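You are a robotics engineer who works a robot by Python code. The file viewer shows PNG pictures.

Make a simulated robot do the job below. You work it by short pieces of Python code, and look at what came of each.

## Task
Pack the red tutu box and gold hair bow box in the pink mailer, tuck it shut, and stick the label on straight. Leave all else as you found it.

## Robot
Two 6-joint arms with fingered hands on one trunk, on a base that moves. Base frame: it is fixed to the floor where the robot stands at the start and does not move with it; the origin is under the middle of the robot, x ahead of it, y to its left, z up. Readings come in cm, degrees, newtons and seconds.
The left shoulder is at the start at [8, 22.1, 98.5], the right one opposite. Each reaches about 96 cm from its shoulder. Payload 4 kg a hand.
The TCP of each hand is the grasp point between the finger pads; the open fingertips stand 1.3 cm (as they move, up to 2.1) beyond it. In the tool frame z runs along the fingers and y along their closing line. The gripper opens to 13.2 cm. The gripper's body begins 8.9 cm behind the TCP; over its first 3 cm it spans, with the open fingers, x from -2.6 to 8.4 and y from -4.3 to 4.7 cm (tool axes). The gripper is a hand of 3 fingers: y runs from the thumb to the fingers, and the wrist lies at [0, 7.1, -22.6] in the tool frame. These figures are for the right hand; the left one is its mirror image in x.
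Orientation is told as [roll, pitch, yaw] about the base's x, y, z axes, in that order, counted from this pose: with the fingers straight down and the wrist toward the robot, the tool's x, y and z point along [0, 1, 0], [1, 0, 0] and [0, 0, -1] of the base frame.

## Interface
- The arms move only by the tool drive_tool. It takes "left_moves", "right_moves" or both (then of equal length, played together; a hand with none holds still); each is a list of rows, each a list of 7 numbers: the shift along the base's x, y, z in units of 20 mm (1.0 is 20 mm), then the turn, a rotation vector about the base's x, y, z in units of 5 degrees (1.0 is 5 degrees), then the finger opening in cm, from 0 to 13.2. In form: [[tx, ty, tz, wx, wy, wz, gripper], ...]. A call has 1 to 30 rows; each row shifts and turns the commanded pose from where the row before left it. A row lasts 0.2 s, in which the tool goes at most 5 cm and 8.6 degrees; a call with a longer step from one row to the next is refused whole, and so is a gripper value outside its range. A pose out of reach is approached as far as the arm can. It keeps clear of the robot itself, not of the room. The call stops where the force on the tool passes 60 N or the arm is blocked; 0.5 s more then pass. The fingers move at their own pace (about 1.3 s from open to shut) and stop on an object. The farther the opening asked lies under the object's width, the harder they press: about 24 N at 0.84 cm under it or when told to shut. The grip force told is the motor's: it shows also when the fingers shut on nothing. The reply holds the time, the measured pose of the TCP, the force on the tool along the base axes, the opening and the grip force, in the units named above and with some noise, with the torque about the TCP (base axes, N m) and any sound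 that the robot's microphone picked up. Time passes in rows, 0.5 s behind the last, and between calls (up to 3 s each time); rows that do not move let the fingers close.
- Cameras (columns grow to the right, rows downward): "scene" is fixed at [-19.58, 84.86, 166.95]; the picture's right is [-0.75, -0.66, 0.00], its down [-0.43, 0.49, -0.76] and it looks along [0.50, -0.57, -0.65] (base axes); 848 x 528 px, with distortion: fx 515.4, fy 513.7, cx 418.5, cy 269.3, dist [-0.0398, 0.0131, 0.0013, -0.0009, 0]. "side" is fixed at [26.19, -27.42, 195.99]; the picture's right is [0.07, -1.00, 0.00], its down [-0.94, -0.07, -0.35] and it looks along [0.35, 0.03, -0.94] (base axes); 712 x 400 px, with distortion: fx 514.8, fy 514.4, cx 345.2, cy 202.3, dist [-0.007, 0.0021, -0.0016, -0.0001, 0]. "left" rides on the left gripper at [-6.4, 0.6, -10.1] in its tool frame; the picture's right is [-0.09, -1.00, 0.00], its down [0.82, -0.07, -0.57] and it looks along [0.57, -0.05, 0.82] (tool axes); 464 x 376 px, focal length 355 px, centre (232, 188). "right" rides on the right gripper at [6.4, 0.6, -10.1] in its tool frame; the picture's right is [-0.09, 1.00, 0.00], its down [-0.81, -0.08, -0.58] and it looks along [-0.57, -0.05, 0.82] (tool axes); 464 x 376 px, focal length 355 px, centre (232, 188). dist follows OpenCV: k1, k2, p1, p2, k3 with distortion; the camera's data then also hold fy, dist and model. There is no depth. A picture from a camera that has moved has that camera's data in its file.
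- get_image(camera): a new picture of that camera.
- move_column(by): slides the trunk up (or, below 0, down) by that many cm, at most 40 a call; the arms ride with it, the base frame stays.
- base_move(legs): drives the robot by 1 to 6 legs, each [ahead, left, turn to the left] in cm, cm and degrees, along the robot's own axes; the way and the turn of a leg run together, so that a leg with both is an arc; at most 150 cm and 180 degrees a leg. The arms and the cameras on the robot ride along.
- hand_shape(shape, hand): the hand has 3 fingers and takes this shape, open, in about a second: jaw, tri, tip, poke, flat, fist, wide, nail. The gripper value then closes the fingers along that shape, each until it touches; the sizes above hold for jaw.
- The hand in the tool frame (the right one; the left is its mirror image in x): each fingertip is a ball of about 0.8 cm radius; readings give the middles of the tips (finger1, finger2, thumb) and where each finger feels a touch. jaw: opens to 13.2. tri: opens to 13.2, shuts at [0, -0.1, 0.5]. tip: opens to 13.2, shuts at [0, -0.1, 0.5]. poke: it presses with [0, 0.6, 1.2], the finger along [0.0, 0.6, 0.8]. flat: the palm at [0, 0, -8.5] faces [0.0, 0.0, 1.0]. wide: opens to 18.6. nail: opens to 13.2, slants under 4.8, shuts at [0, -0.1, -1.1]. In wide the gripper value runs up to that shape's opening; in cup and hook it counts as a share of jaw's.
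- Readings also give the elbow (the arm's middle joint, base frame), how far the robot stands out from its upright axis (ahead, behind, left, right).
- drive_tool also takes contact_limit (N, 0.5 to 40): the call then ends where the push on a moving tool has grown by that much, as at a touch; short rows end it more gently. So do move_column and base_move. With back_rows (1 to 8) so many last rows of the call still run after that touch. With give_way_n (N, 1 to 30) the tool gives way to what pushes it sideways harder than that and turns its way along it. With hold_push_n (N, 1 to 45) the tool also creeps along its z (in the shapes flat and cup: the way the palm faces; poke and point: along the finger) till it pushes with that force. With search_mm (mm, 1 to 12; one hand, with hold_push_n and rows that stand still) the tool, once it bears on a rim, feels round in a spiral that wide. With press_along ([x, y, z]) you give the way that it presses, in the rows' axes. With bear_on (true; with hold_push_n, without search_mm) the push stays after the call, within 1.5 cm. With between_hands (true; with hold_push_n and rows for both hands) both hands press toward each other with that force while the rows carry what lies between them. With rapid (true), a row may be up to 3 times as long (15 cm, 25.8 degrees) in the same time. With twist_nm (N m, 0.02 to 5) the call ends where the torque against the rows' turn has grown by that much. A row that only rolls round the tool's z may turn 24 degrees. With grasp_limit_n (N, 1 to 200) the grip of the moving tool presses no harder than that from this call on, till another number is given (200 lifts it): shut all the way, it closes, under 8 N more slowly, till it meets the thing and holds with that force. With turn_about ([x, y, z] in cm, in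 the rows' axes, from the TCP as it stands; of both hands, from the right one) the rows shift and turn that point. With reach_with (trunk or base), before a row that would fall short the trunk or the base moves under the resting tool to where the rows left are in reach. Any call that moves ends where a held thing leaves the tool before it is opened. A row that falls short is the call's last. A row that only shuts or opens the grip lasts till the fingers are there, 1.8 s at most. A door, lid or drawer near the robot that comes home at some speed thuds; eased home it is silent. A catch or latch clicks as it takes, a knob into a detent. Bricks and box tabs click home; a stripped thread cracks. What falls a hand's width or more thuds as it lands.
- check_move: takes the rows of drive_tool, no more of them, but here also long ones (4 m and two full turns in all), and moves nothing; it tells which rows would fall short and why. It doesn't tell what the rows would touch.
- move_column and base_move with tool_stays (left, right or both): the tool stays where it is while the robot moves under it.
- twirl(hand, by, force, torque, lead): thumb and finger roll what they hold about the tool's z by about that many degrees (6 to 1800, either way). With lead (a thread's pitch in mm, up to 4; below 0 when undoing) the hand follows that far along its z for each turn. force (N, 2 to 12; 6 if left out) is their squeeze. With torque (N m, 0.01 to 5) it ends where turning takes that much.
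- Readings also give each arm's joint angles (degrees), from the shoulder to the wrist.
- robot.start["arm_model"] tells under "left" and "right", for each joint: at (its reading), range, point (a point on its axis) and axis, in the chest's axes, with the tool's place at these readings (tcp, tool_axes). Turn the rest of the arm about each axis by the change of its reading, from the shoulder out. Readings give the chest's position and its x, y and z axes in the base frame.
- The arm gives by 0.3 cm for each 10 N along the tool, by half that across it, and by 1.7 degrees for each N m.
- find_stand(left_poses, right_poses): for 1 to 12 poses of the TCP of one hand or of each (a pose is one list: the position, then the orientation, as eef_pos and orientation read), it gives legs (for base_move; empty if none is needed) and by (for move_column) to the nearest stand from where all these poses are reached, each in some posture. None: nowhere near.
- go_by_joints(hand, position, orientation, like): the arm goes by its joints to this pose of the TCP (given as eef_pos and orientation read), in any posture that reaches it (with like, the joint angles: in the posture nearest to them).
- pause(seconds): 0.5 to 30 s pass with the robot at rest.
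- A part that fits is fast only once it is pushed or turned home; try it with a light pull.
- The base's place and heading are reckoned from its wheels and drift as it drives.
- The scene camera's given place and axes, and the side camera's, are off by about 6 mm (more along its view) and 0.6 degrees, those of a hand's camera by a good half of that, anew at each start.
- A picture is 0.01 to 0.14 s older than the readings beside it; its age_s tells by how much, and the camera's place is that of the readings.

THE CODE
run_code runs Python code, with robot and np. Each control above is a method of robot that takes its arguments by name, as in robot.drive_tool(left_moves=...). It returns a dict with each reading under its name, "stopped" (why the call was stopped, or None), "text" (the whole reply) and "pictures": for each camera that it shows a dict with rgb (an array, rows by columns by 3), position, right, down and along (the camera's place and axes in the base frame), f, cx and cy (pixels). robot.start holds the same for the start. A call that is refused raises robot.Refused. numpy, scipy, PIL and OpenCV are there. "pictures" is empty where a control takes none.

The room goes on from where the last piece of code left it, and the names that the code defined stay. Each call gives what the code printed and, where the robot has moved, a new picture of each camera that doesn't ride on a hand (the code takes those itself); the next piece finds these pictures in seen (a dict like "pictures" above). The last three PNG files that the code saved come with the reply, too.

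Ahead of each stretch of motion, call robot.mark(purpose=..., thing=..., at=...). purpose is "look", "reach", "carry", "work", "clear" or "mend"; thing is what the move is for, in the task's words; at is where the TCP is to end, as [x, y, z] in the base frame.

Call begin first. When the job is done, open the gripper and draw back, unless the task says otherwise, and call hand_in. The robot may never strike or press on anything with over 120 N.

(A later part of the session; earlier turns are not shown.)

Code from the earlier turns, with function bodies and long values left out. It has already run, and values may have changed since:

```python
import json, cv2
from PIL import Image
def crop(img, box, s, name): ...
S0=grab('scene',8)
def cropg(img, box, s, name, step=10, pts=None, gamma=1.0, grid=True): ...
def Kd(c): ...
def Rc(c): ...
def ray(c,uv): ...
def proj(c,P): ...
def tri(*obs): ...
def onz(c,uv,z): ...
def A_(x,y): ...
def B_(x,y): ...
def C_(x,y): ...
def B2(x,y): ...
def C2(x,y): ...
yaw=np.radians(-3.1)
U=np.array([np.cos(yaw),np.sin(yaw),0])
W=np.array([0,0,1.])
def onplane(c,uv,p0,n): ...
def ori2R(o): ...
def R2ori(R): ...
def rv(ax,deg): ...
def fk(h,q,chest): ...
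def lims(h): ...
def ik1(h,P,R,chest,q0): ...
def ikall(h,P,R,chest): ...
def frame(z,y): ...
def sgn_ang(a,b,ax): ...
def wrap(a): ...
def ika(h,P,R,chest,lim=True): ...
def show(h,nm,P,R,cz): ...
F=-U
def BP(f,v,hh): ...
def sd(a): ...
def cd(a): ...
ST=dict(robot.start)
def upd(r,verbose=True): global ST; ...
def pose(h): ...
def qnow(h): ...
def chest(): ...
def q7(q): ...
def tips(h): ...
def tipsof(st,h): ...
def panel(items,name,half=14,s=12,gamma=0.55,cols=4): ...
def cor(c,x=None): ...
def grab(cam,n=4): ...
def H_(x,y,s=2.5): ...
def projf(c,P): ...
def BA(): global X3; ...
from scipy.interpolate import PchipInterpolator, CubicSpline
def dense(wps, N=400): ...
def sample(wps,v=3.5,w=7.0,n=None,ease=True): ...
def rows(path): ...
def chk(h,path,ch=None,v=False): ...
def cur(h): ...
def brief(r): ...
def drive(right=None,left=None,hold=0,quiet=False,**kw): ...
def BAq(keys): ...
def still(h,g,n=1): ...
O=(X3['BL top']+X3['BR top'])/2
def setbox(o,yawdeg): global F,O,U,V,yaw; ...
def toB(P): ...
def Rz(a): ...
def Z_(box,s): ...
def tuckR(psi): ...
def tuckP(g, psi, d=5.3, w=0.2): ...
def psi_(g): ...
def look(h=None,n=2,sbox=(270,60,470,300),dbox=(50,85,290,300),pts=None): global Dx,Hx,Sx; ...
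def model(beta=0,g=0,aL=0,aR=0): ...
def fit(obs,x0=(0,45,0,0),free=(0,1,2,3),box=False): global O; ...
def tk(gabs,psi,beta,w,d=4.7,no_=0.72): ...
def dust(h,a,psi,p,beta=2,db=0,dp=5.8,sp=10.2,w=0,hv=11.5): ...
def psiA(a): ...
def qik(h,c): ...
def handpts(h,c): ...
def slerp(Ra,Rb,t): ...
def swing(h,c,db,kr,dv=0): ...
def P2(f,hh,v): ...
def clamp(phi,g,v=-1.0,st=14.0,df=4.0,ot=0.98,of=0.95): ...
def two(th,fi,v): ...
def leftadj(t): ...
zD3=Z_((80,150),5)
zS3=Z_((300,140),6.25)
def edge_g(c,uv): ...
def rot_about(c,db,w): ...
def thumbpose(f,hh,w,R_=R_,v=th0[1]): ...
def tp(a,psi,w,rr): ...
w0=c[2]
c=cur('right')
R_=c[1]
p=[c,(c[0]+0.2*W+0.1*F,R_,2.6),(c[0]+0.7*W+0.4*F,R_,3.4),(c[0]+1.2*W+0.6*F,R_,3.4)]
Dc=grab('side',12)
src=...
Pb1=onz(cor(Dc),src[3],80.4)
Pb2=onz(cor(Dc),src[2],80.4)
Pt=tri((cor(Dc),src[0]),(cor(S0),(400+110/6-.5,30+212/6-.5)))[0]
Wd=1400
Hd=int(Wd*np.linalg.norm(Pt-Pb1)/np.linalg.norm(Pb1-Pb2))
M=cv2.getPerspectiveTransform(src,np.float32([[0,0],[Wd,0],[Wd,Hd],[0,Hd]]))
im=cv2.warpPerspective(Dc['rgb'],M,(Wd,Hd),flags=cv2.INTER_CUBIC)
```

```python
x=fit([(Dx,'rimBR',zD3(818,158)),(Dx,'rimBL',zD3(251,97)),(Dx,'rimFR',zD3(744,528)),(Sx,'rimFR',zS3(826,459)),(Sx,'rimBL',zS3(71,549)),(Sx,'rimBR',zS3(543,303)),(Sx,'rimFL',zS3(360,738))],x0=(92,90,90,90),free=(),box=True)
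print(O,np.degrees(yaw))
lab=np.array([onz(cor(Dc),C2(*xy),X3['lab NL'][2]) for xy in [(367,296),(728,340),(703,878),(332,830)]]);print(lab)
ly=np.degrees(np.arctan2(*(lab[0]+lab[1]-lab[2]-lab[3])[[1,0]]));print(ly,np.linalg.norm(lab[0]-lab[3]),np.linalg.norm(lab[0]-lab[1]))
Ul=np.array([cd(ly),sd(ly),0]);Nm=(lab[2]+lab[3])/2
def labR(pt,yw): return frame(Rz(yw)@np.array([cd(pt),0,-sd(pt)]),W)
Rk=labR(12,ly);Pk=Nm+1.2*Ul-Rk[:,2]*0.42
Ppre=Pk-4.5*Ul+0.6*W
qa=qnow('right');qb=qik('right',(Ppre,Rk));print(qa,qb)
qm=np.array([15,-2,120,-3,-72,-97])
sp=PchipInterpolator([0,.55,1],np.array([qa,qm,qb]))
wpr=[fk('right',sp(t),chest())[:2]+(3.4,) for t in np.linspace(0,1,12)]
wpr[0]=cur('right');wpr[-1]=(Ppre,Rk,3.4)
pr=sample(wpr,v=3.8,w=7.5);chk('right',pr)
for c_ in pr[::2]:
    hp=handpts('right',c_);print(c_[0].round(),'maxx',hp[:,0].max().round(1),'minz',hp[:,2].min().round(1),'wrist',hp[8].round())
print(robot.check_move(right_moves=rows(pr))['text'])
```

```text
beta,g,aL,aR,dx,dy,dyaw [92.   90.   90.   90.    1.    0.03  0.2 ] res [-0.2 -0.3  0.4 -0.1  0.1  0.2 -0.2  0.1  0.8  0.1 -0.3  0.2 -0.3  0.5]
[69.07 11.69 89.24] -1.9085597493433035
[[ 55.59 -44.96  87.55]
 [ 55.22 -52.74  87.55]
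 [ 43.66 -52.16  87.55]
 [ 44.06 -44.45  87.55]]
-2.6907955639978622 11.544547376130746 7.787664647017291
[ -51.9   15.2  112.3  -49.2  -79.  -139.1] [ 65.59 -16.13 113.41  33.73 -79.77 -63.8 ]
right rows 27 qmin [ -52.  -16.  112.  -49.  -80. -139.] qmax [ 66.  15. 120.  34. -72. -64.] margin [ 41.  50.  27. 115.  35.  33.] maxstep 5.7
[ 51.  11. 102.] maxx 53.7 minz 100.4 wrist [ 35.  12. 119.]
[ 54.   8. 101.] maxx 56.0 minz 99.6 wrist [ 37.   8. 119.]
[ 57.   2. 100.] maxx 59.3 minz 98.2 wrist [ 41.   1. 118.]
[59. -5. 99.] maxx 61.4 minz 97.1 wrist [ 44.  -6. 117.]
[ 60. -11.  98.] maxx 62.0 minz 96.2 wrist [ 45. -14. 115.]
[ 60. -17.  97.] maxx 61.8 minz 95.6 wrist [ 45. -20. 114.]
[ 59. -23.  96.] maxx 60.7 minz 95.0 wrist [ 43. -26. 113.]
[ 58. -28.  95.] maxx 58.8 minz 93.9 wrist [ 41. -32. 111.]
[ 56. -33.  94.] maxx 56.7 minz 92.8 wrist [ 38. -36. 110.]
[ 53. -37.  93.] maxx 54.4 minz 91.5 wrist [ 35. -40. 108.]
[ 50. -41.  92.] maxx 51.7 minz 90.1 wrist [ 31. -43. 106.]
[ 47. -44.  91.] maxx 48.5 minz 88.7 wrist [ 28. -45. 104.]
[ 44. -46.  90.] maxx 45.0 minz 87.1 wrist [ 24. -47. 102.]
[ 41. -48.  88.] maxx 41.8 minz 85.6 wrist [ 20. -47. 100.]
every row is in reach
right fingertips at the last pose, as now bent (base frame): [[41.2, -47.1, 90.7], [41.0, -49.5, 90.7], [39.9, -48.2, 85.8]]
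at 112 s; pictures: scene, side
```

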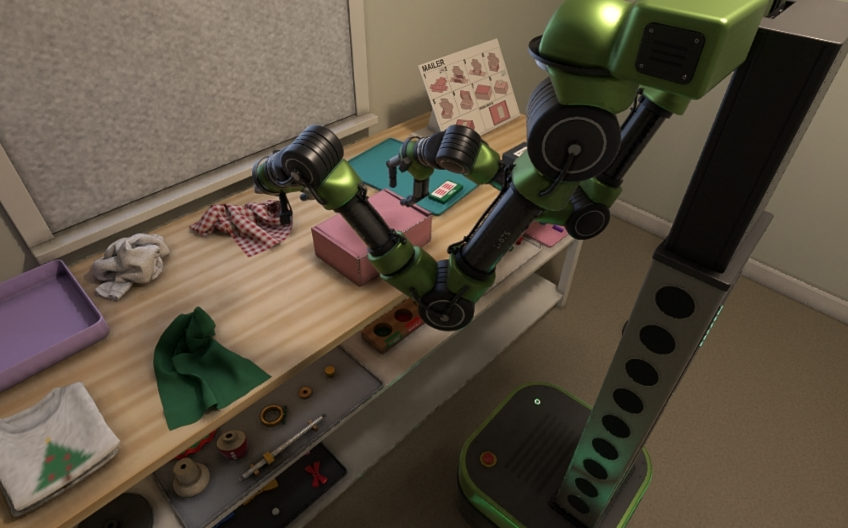

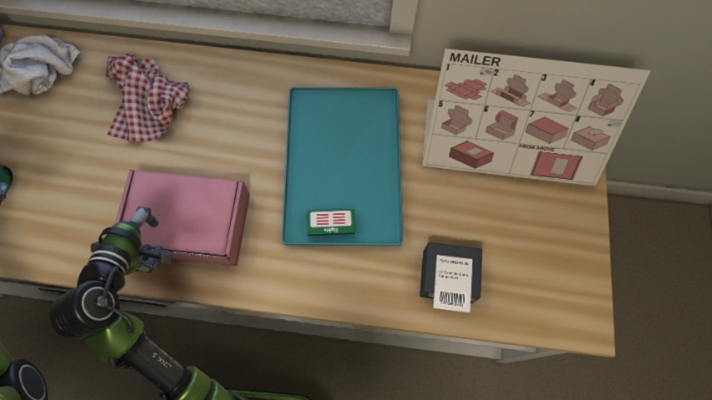

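```python
P0=wpr[0][0];n=len(wpr)
w2=[]
for i,(P_,R_,w) in enumerate(wpr):
    t=i/(n-1);s=np.interp(t,[0,.5,.8,1],[0,.55,.87,1]);Pn=P0+(Ppre-P0)*s;Pn[0]=P0[0]+(Ppre[0]-P0[0])*min(1,s/0.9)**1.5
    w2.append((Pn,R_,3.4))
pr=sample(w2,v=3.8,w=7.5);chk('right',pr)
for c_ in pr[::3]:
    hp=handpts('right',c_);print(c_[0].round(),'maxx',hp[:,0].max().round(1),'minz',hp[:,2].min().round(1),'wrist',hp[8].round())
r=robot.check_move(right_moves=rows(pr));print(r['text'])
if 'every row is in reach' in r['text']:
    robot.mark(purpose='reach',thing='label',at=Pk.tolist())
    drive(right=pr)
    print(tips('right'))
    look('right',n=3,pts=lab,dbox=(380,215,520,355),sbox=(480,110,620,250))
```

```text
right rows 27 qmin [ -52.  -25.  112.  -49.  -80. -139.] qmax [ 66.  15. 138.  34. -66. -64.] margin [ 41.  41.   9. 115.  35.  33.] maxstep 7.2
[ 51.  11. 102.] maxx 53.7 minz 100.4 wrist [ 35.  12. 119.]
[ 51.   5. 100.] maxx 53.2 minz 98.8 wrist [ 35.   4. 118.]
[50. -4. 98.] maxx 51.7 minz 96.9 wrist [ 34.  -6. 116.]
[ 48. -12.  97.] maxx 49.8 minz 95.3 wrist [ 33. -15. 114.]
[ 46. -20.  95.] maxx 47.5 minz 93.9 wrist [ 30. -24. 112.]
[ 44. -28.  93.] maxx 45.0 minz 91.6 wrist [ 27. -31. 109.]
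[ 42. -35.  91.] maxx 43.5 minz 89.4 wrist [ 24. -38. 106.]
[ 40. -41.  90.] maxx 41.8 minz 87.6 wrist [ 21. -43. 103.]
[ 40. -45.  89.] maxx 41.4 minz 86.2 wrist [ 20. -46. 101.]
[ 40. -48.  88.] maxx 41.2 minz 85.3 wrist [ 20. -47. 100.]
right hand would fall short: row 14, 15, 16, 17, 18, 19, 20, 21, 22, 23, 24, 25, 26, 27 (row 14: the arm would meet the robot's body; short by 1.3 cm and 4.0 degrees; another posture of the arm reaches the last pose; with reach_with the robot looks for a place from which the rows are in reach)
right fingertips at the last pose, as now bent (base frame): [[41.1, -47.1, 90.7], [41.0, -49.5, 90.7], [39.9, -48.2, 85.7]]
at 112 s; pictures: scene, side
```

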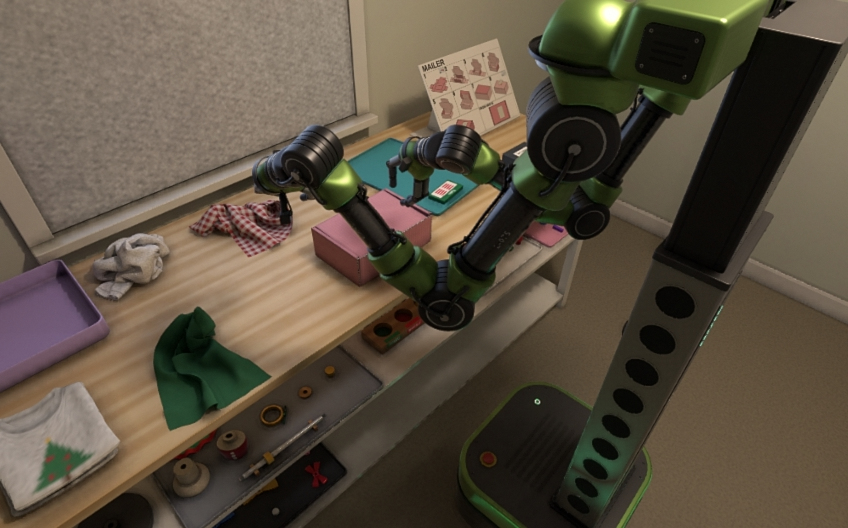

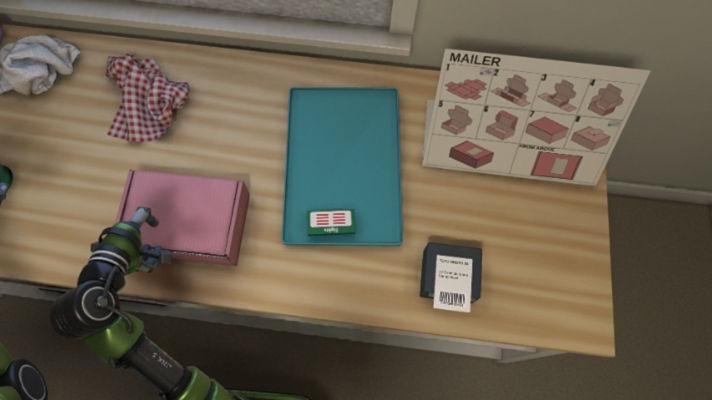

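```python
Rs=[w[1] for w in wpr]
w2=[wpr[0],(np.array([54,-1,100.]),Rs[2],3.4),(np.array([55,-16,98.]),Rs[4],3.4),(np.array([53,-29,96.5]),Rs[6],3.4),(np.array([48.5,-40,95]),Rs[8],3.4),(np.array([43,-46.5,93]),Rs[10],3.4),(Ppre+[0.1,0,1.8],Rk,3.4),(Ppre,Rk,3.4)]
pr=sample(w2,v=3.8,w=7.5);chk('right',pr)
for c_ in pr[-10:]:
    hp=handpts('right',c_);print(c_[0].round(),'thumb',hp[0].round(1),'kn',hp[3].round(1))
r=robot.check_move(right_moves=rows(pr));print(r['text'])
if 'every row is in reach' in r['text']:
    robot.mark(purpose='reach',thing='label',at=Pk.tolist())
    drive(right=pr)
    print(tips('right'))
    look('right',n=3,pts=lab,dbox=(380,215,520,355),sbox=(480,110,620,250))
```

```text
right rows 27 qmin [ -52.  -16.  112.  -49.  -84. -139.] qmax [ 66.  15. 129.  34. -74. -62.] margin [ 41.  50.  18. 115.  31.  33.] maxstep 6.9
[ 48. -40.  95.] thumb [ 48.7 -41.7  93.1] kn [ 45.1 -44.1  94. ]
[ 47. -42.  95.] thumb [ 47.5 -43.2  92.6] kn [ 43.7 -45.4  93.3]
[ 46. -43.  94.] thumb [ 46.3 -44.5  92.1] kn [ 42.3 -46.4  92.6]
[ 45. -44.  94.] thumb [ 45.1 -45.6  91.7] kn [ 41.  -47.1  91.9]
[ 44. -46.  94.] thumb [ 43.9 -46.5  91.2] kn [ 39.7 -47.6  91.2]
[ 43. -47.  93.] thumb [ 42.8 -47.2  90.5] kn [ 38.4 -48.   90.4]
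[ 42. -47.  92.] thumb [ 41.7 -47.6  89.9] kn [ 37.4 -48.   89.6]
[ 41. -48.  92.] thumb [ 40.8 -48.   89. ] kn [ 36.4 -48.   88.6]
[ 40. -48.  90.] thumb [ 40.1 -48.1  87. ] kn [ 35.7 -47.9  86.6]
[ 40. -48.  88.] thumb [ 40.  -48.1  85.7] kn [ 35.7 -47.9  85.3]
every row is in reach
right fingertips at the last pose, as now bent (base frame): [[41.2, -47.1, 90.7], [41.0, -49.5, 90.7], [40.0, -48.3, 85.7]]
t: 118.1
right_eef_pos: [40.21, -48.34, 88.33]
right_orientation: [-0.4, -78.1, -2.3]
right_wrist_force: [-0.2, -0.1, -0.3]
right_wrist_torque: [0.0, 0.0, 0.01]
right_width: 3.36
right_gripper_force: 0.0
right_fingertips: [[1.19, 2.43, 0.49], [-1.19, 2.43, 0.47], [0.05, -2.62, 0.48]]
right_joint angles: [65.7, -16.0, 0.0, 113.6, 34.0, -79.8, -63.7]
right joints allow a turn about the tool's z of: [260.0, -70.0]
stopped: None
[[ 41.25 -47.19  90.61]
 [ 41.11 -49.57  90.61]
 [ 40.14 -48.29  85.67]]
at 118 s; pictures: scene, side, b.png, c.png, a.png
```

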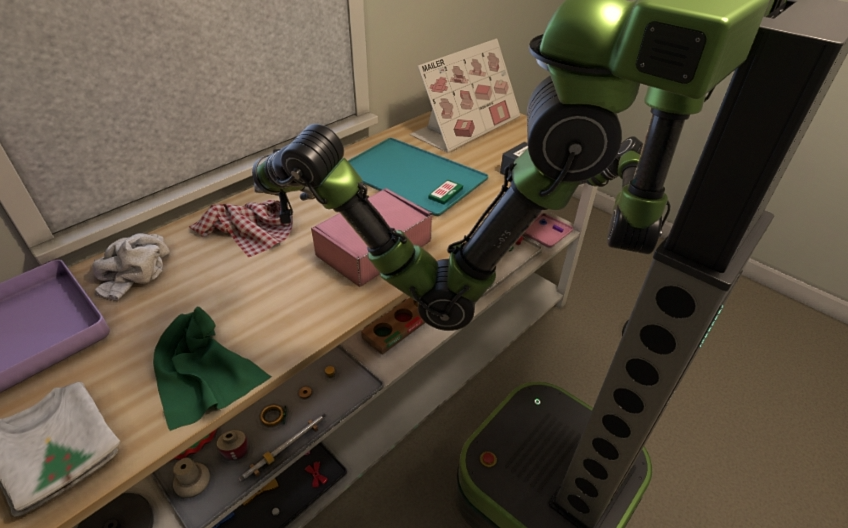

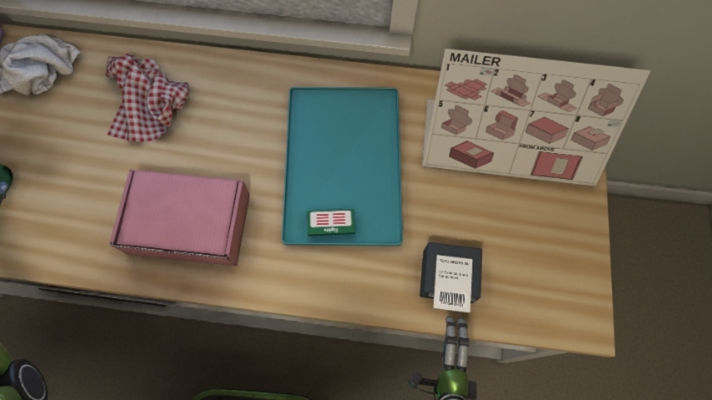

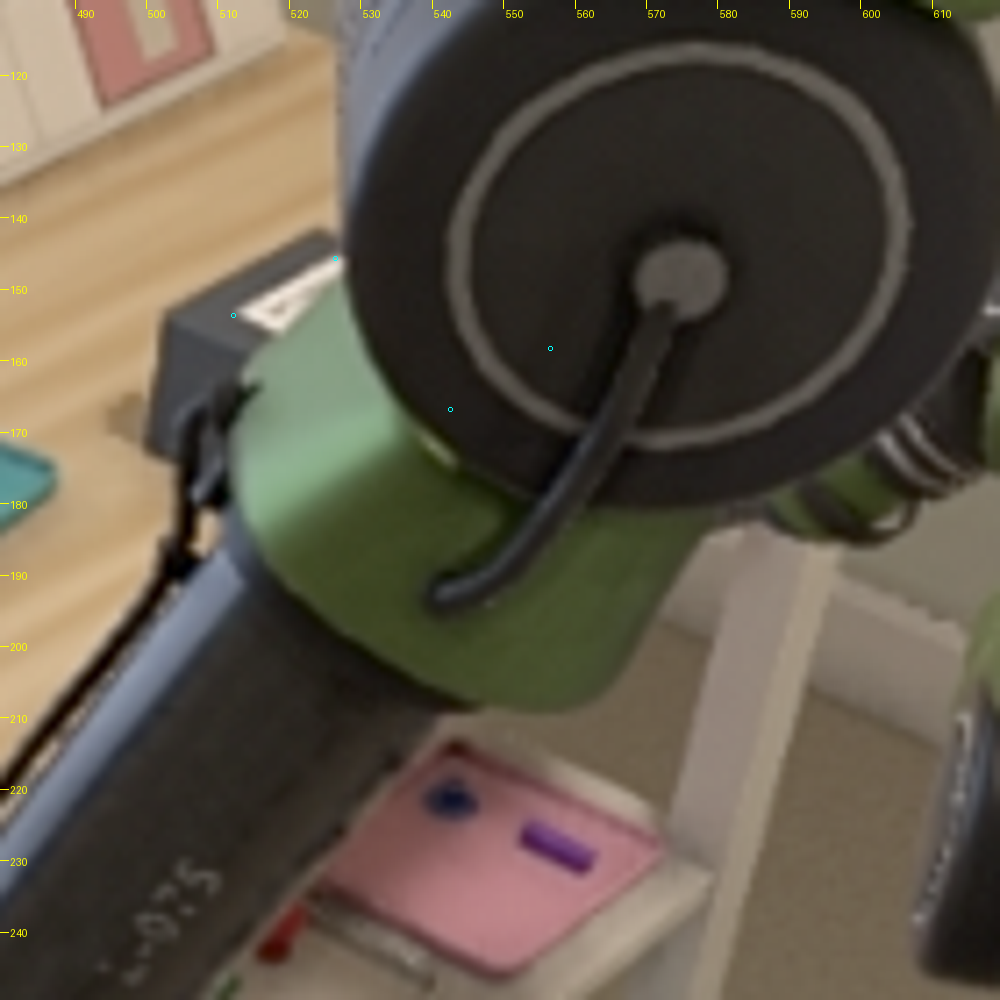

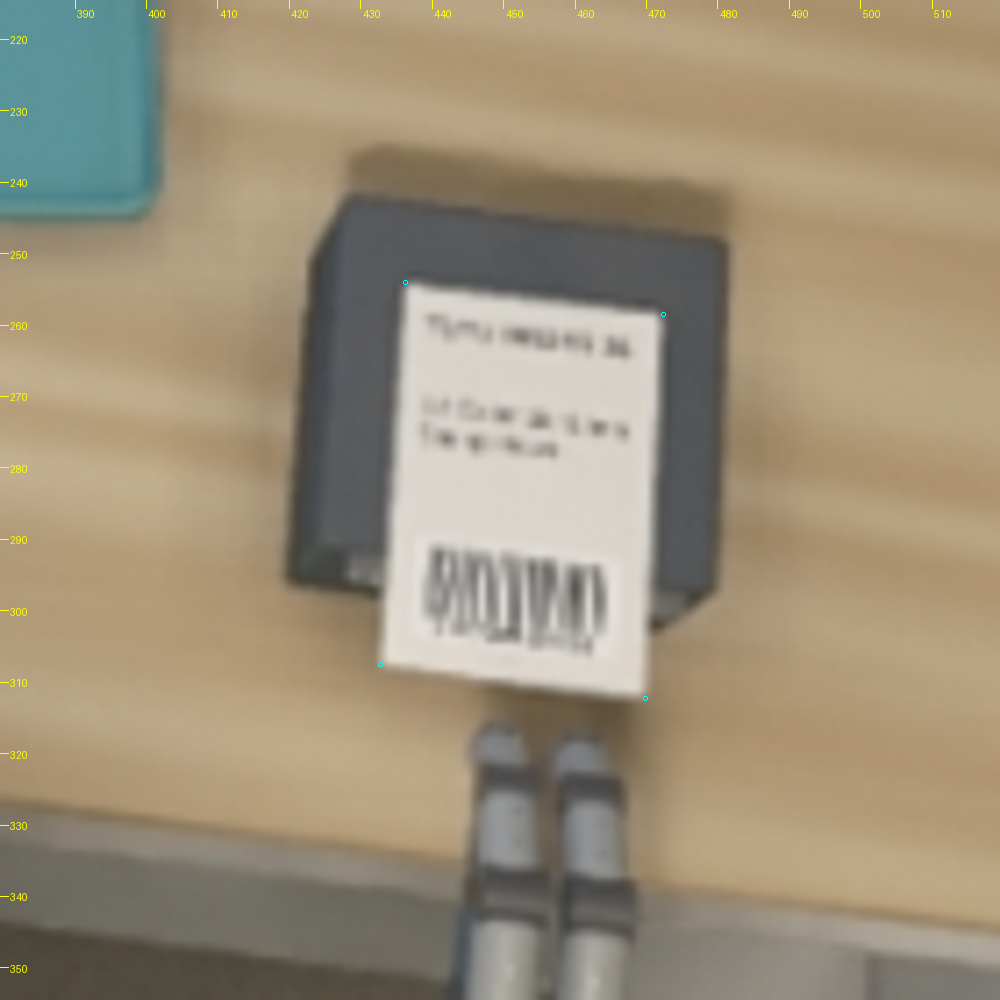

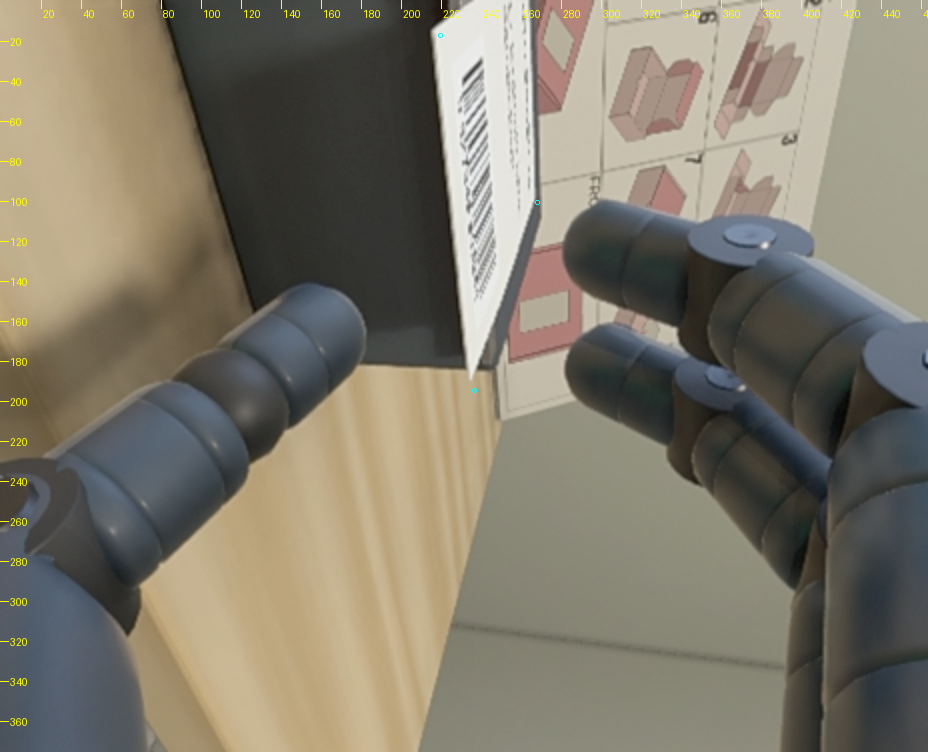

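```python
NL,e1=tri((cor(Hx),H_(432,31,2)),(cor(Dc),C2(334,829)));NR,e2=tri((cor(Hx),H_(471,381,2)),(cor(Dc),C2(701,876)));print(NL,NR,e1,e2)
Nm=(NL+NR)/2
Pk=Nm+1.35*Ul-Rk@np.array([0,-0.1,0.45])
p=sample([cur('right'),(Pk-2*Ul+0.1*W,Rk,3.0),(Pk,Rk,1.8)],v=0.9,ease=True)
drive(right=p,quiet=True)
print(tips('right'))
drive(right=still('right',0,4),grasp_limit_n=8)
print(tips('right'))
look('right',n=3,pts=lab,dbox=(380,215,520,355),sbox=(480,110,620,250))
```

```text
[ 44.12 -44.45  87.38] [ 43.77 -52.08  87.45] [np.float64(0.061933768717060696), np.float64(0.06193376871706054)] [np.float64(0.08263876144160853), np.float64(0.08263876144161482)]
stopped: None
[[ 45.64 -47.16  89.25]
 [ 45.51 -49.48  89.23]
 [ 44.76 -48.3   85.87]]
t: 122.5
right_eef_pos: [44.8, -48.22, 87.69]
right_orientation: [-0.5, -78.0, -2.2]
right_wrist_force: [1.0, 0.6, 0.9]
right_mean force: [-0.02, 0.06, 0.32]
right_wrist_torque: [0.01, 0.0, -0.02]
right_width: 0.01
right_gripper_force: 7.8
right_fingertips: [[1.17, 0.76, 0.54], [-1.21, 0.71, 0.46], [-0.06, -0.66, 0.38]]
right_touch: [[1.22, 0.17, 0.74], [-1.27, 0.08, 0.56], [-0.06, 0.0, 0.37]]
right_joint angles: [57.5, -12.8, 0.0, 109.6, 31.5, -74.8, -57.1]
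right joints allow a turn about the tool's z of: [250.0, -80.0]
stopped: None
[[ 45.54 -47.08  88.32]
 [ 45.34 -49.46  88.29]
 [ 45.03 -48.29  86.97]]
at 123 s; pictures: scene, side, b.png, c.png, a.png
```

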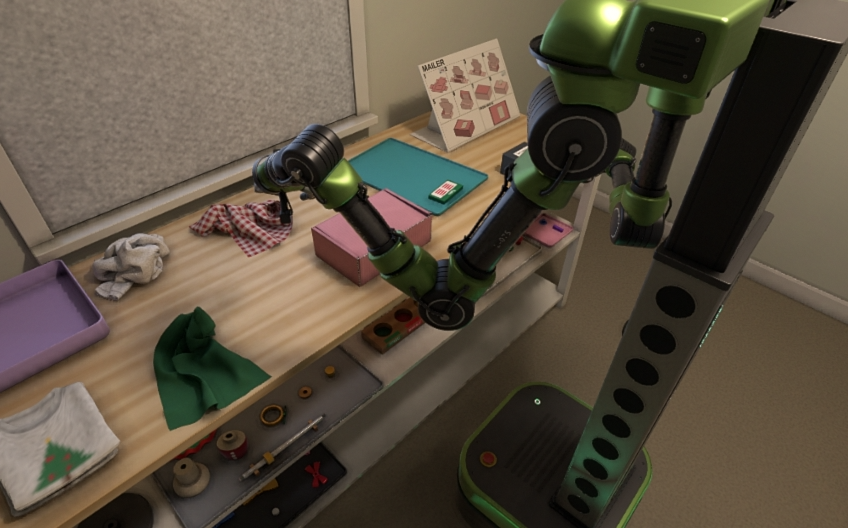

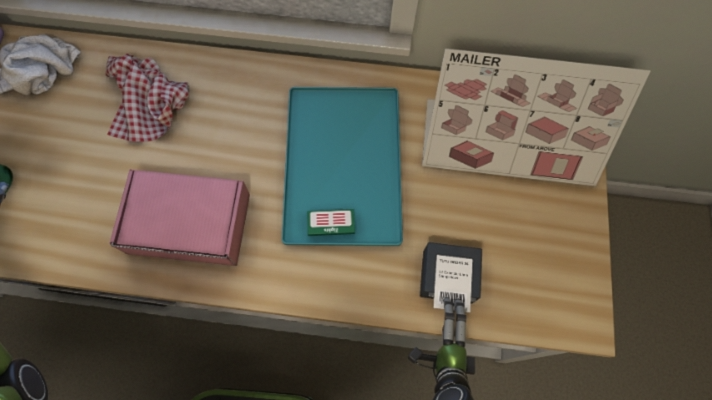

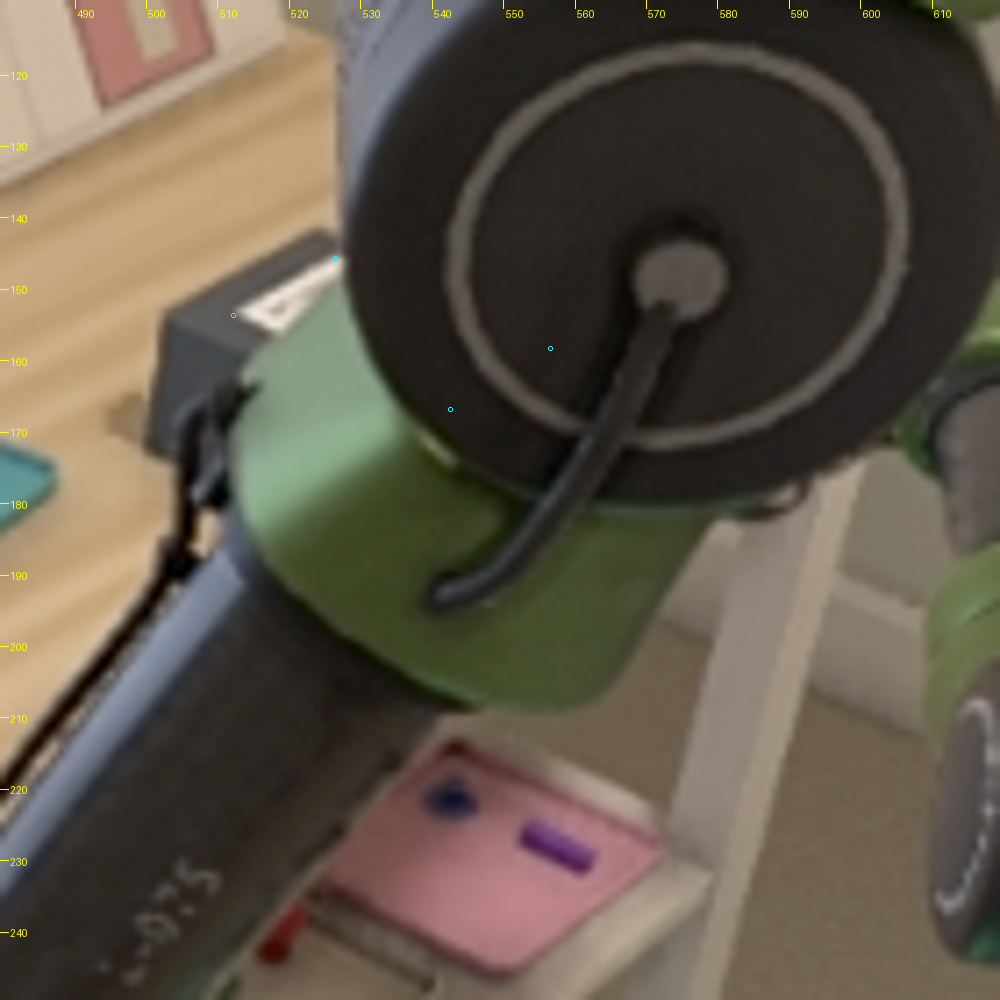

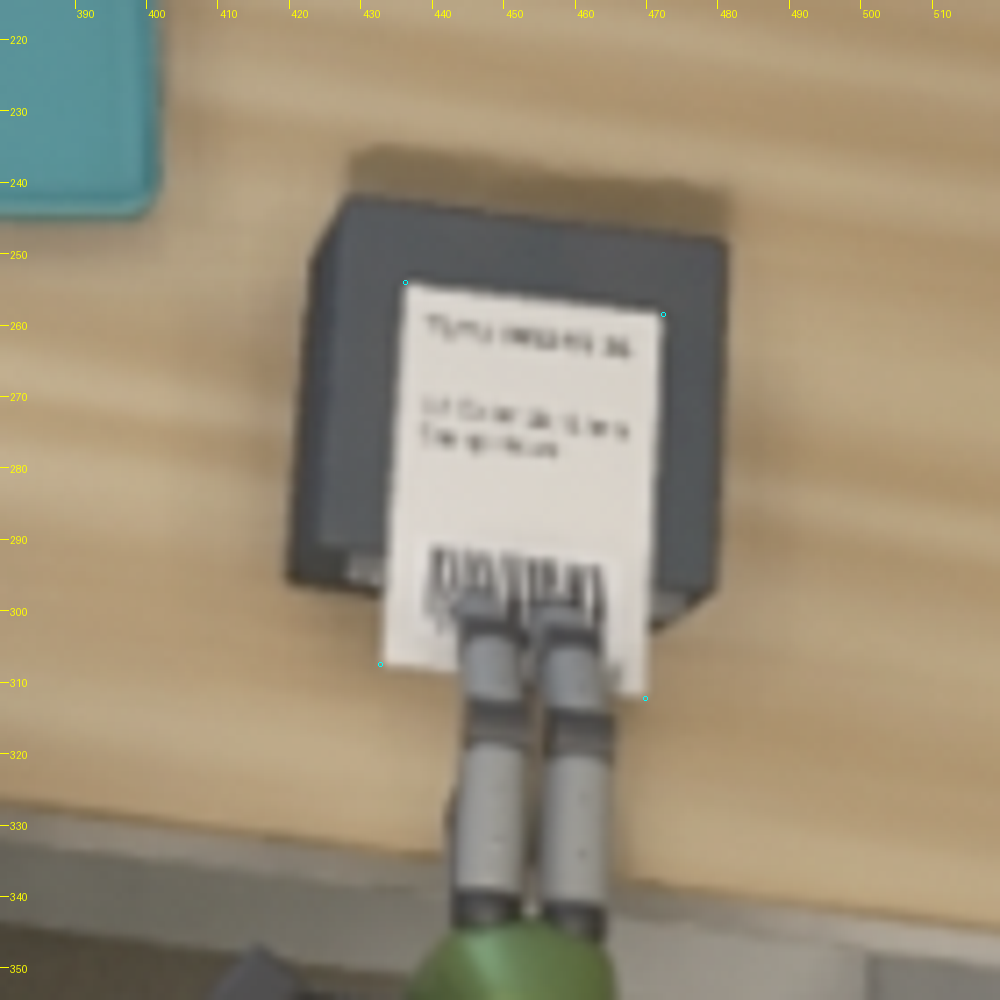

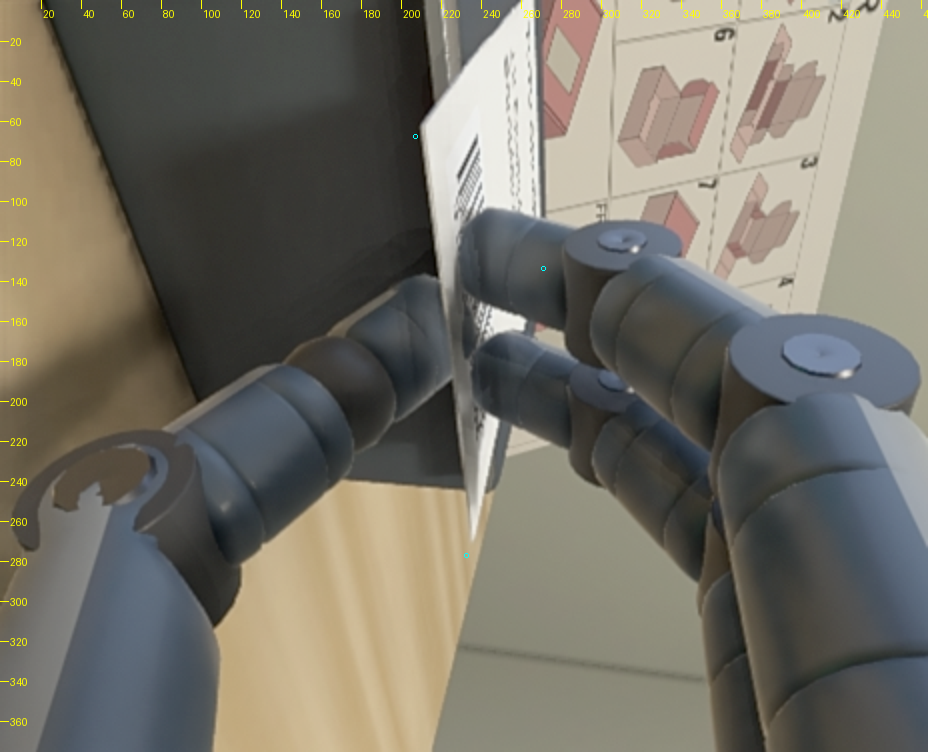

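```python
c=cur('right')
robot.mark(purpose='carry',thing='label',at=BP(13,-2,2.5).tolist())
p=sample([c,(c[0]+0.8*Ul+3.5*W,c[1],0)],v=0.5,ease=False)
drive(right=p,hold=2,contact_limit=4)
look('right',n=3,pts=lab,dbox=(380,215,520,355),sbox=(480,110,620,250))
```

```text
t: 124.7
right_eef_pos: [45.49, -48.15, 91.18]
right_orientation: [-0.6, -77.9, -2.2]
right_wrist_force: [0.1, -0.7, 0.4]
right_mean force: [-0.81, 0.12, 0.08]
right_wrist_torque: [0.0, 0.0, 0.0]
right_width: 0.01
right_gripper_force: 7.7
right_fingertips: [[1.27, 0.6, 0.58], [-1.19, 0.84, 0.32], [-0.02, -0.57, 0.42]]
right_touch: [[1.21, 0.09, 0.49], [-1.19, 0.21, 0.45], [-0.02, 0.01, 0.55]]
right_joint angles: [56.1, -11.8, 0.0, 114.7, 30.2, -79.3, -52.7]
right joints allow a turn about the tool's z of: [250.0, -80.0]
stopped: None
at 125 s; pictures: scene, side, b.png, c.png, a.png
```

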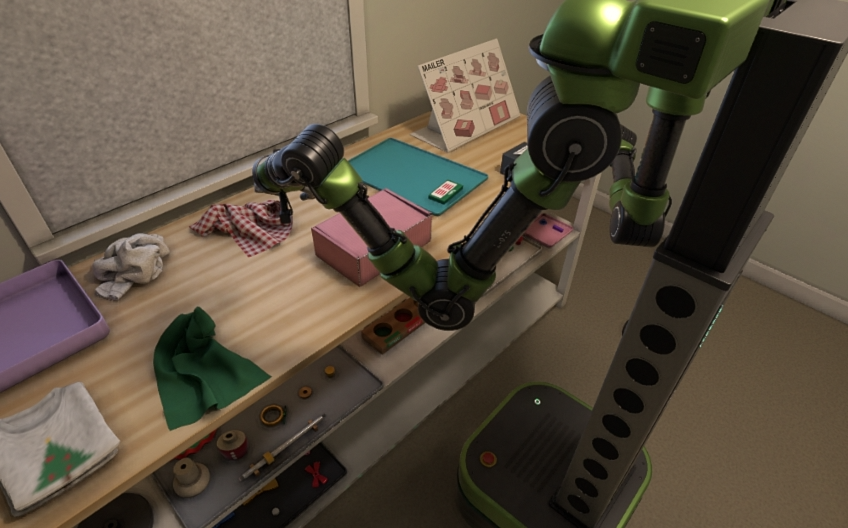

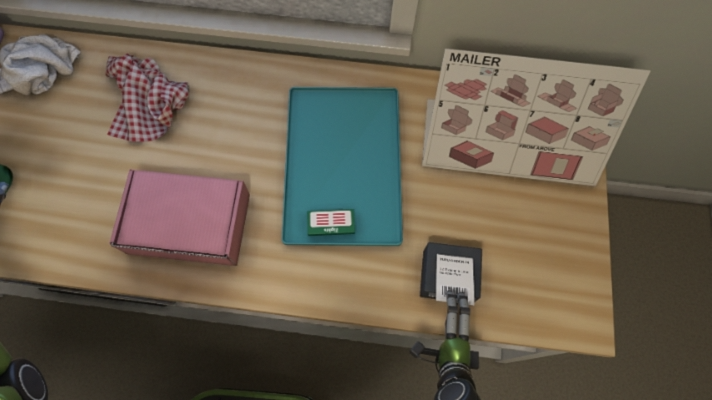

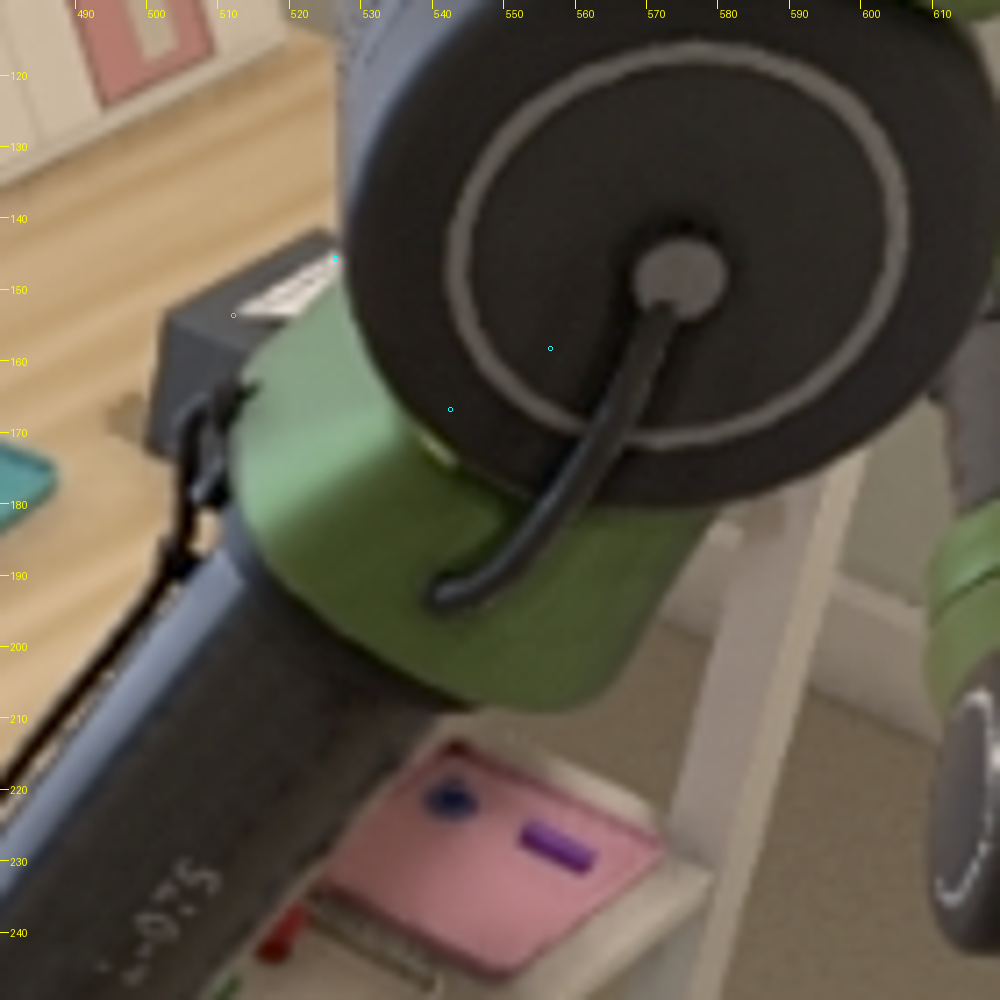

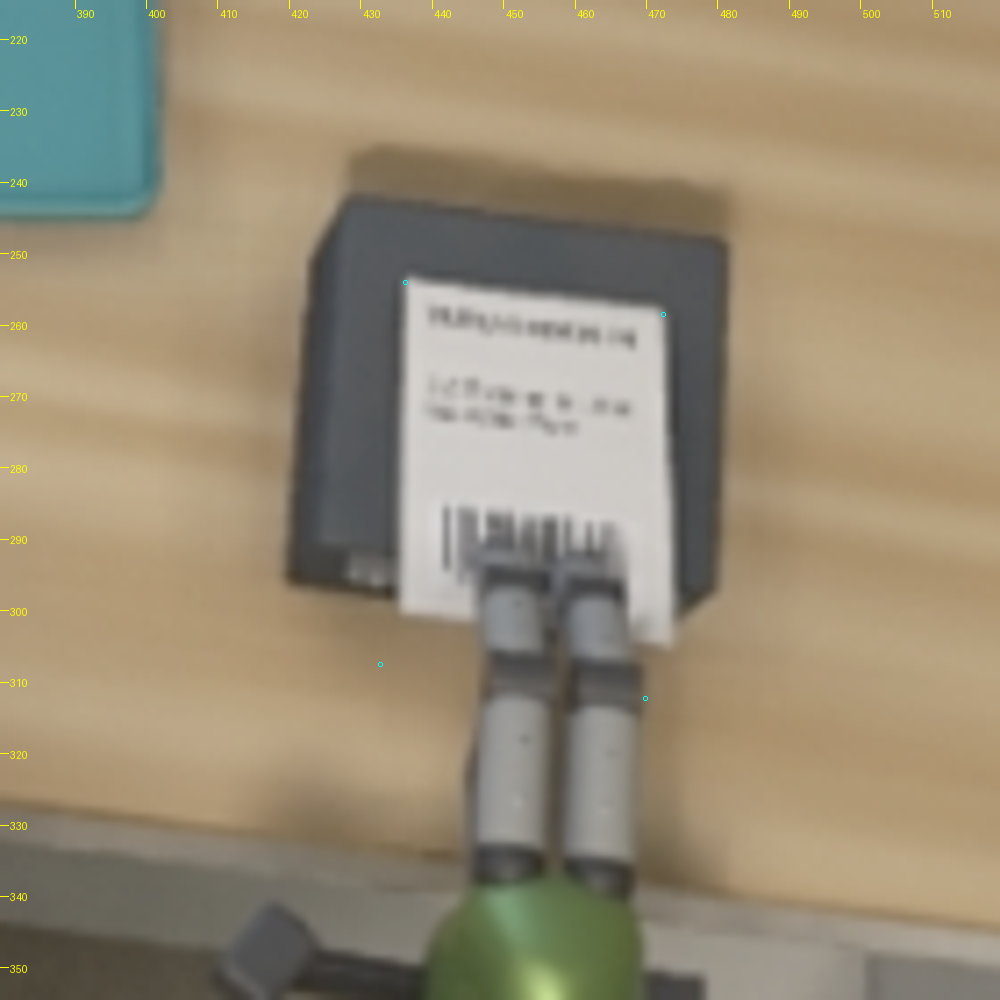

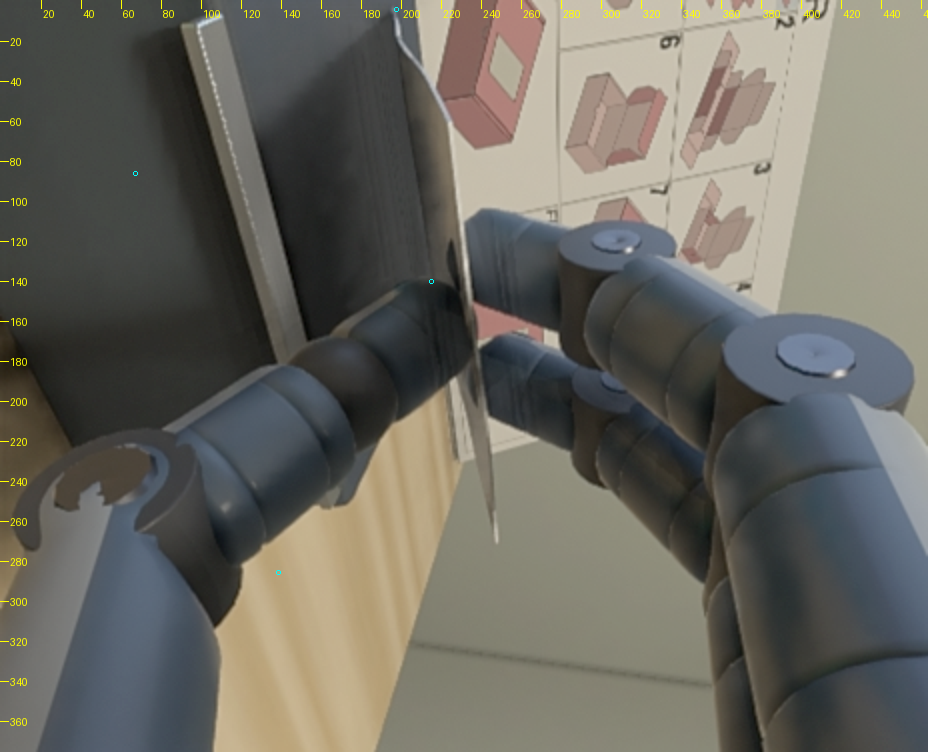

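```python
c=cur('right')
p=sample([c,(c[0]+1.5*Ul+2.5*W,c[1],0),(c[0]+2.5*Ul+6.5*W+[0,0.5,0],c[1],0)],v=0.55,ease=False)
drive(right=p,hold=2,contact_limit=4)
look('right',n=3,pts=lab,dbox=(380,200,520,340),sbox=(470,90,610,230))
```

```text
t: 128.1
right_eef_pos: [48.11, -47.83, 97.66]
right_orientation: [-0.7, -77.9, -2.1]
right_wrist_force: [0.7, -0.4, 0.8]
right_mean force: [-0.01, 0.32, -0.02]
right_wrist_torque: [-0.02, 0.01, -0.01]
right_width: 0.01
right_gripper_force: 7.6
right_fingertips: [[1.17, 0.64, 0.47], [-1.22, 0.79, 0.53], [-0.02, -0.57, 0.42]]
right_touch: [[1.05, -0.03, 0.48], [-1.2, 0.2, 0.35], [0.0, 0.02, 0.46]]
right_joint angles: [52.1, -7.9, 0.0, 122.1, 27.9, -87.4, -43.8]
right joints allow a turn about the tool's z of: [240.0, -100.0]
stopped: None
at 128 s; pictures: scene, side, b.png, c.png, a.png
```

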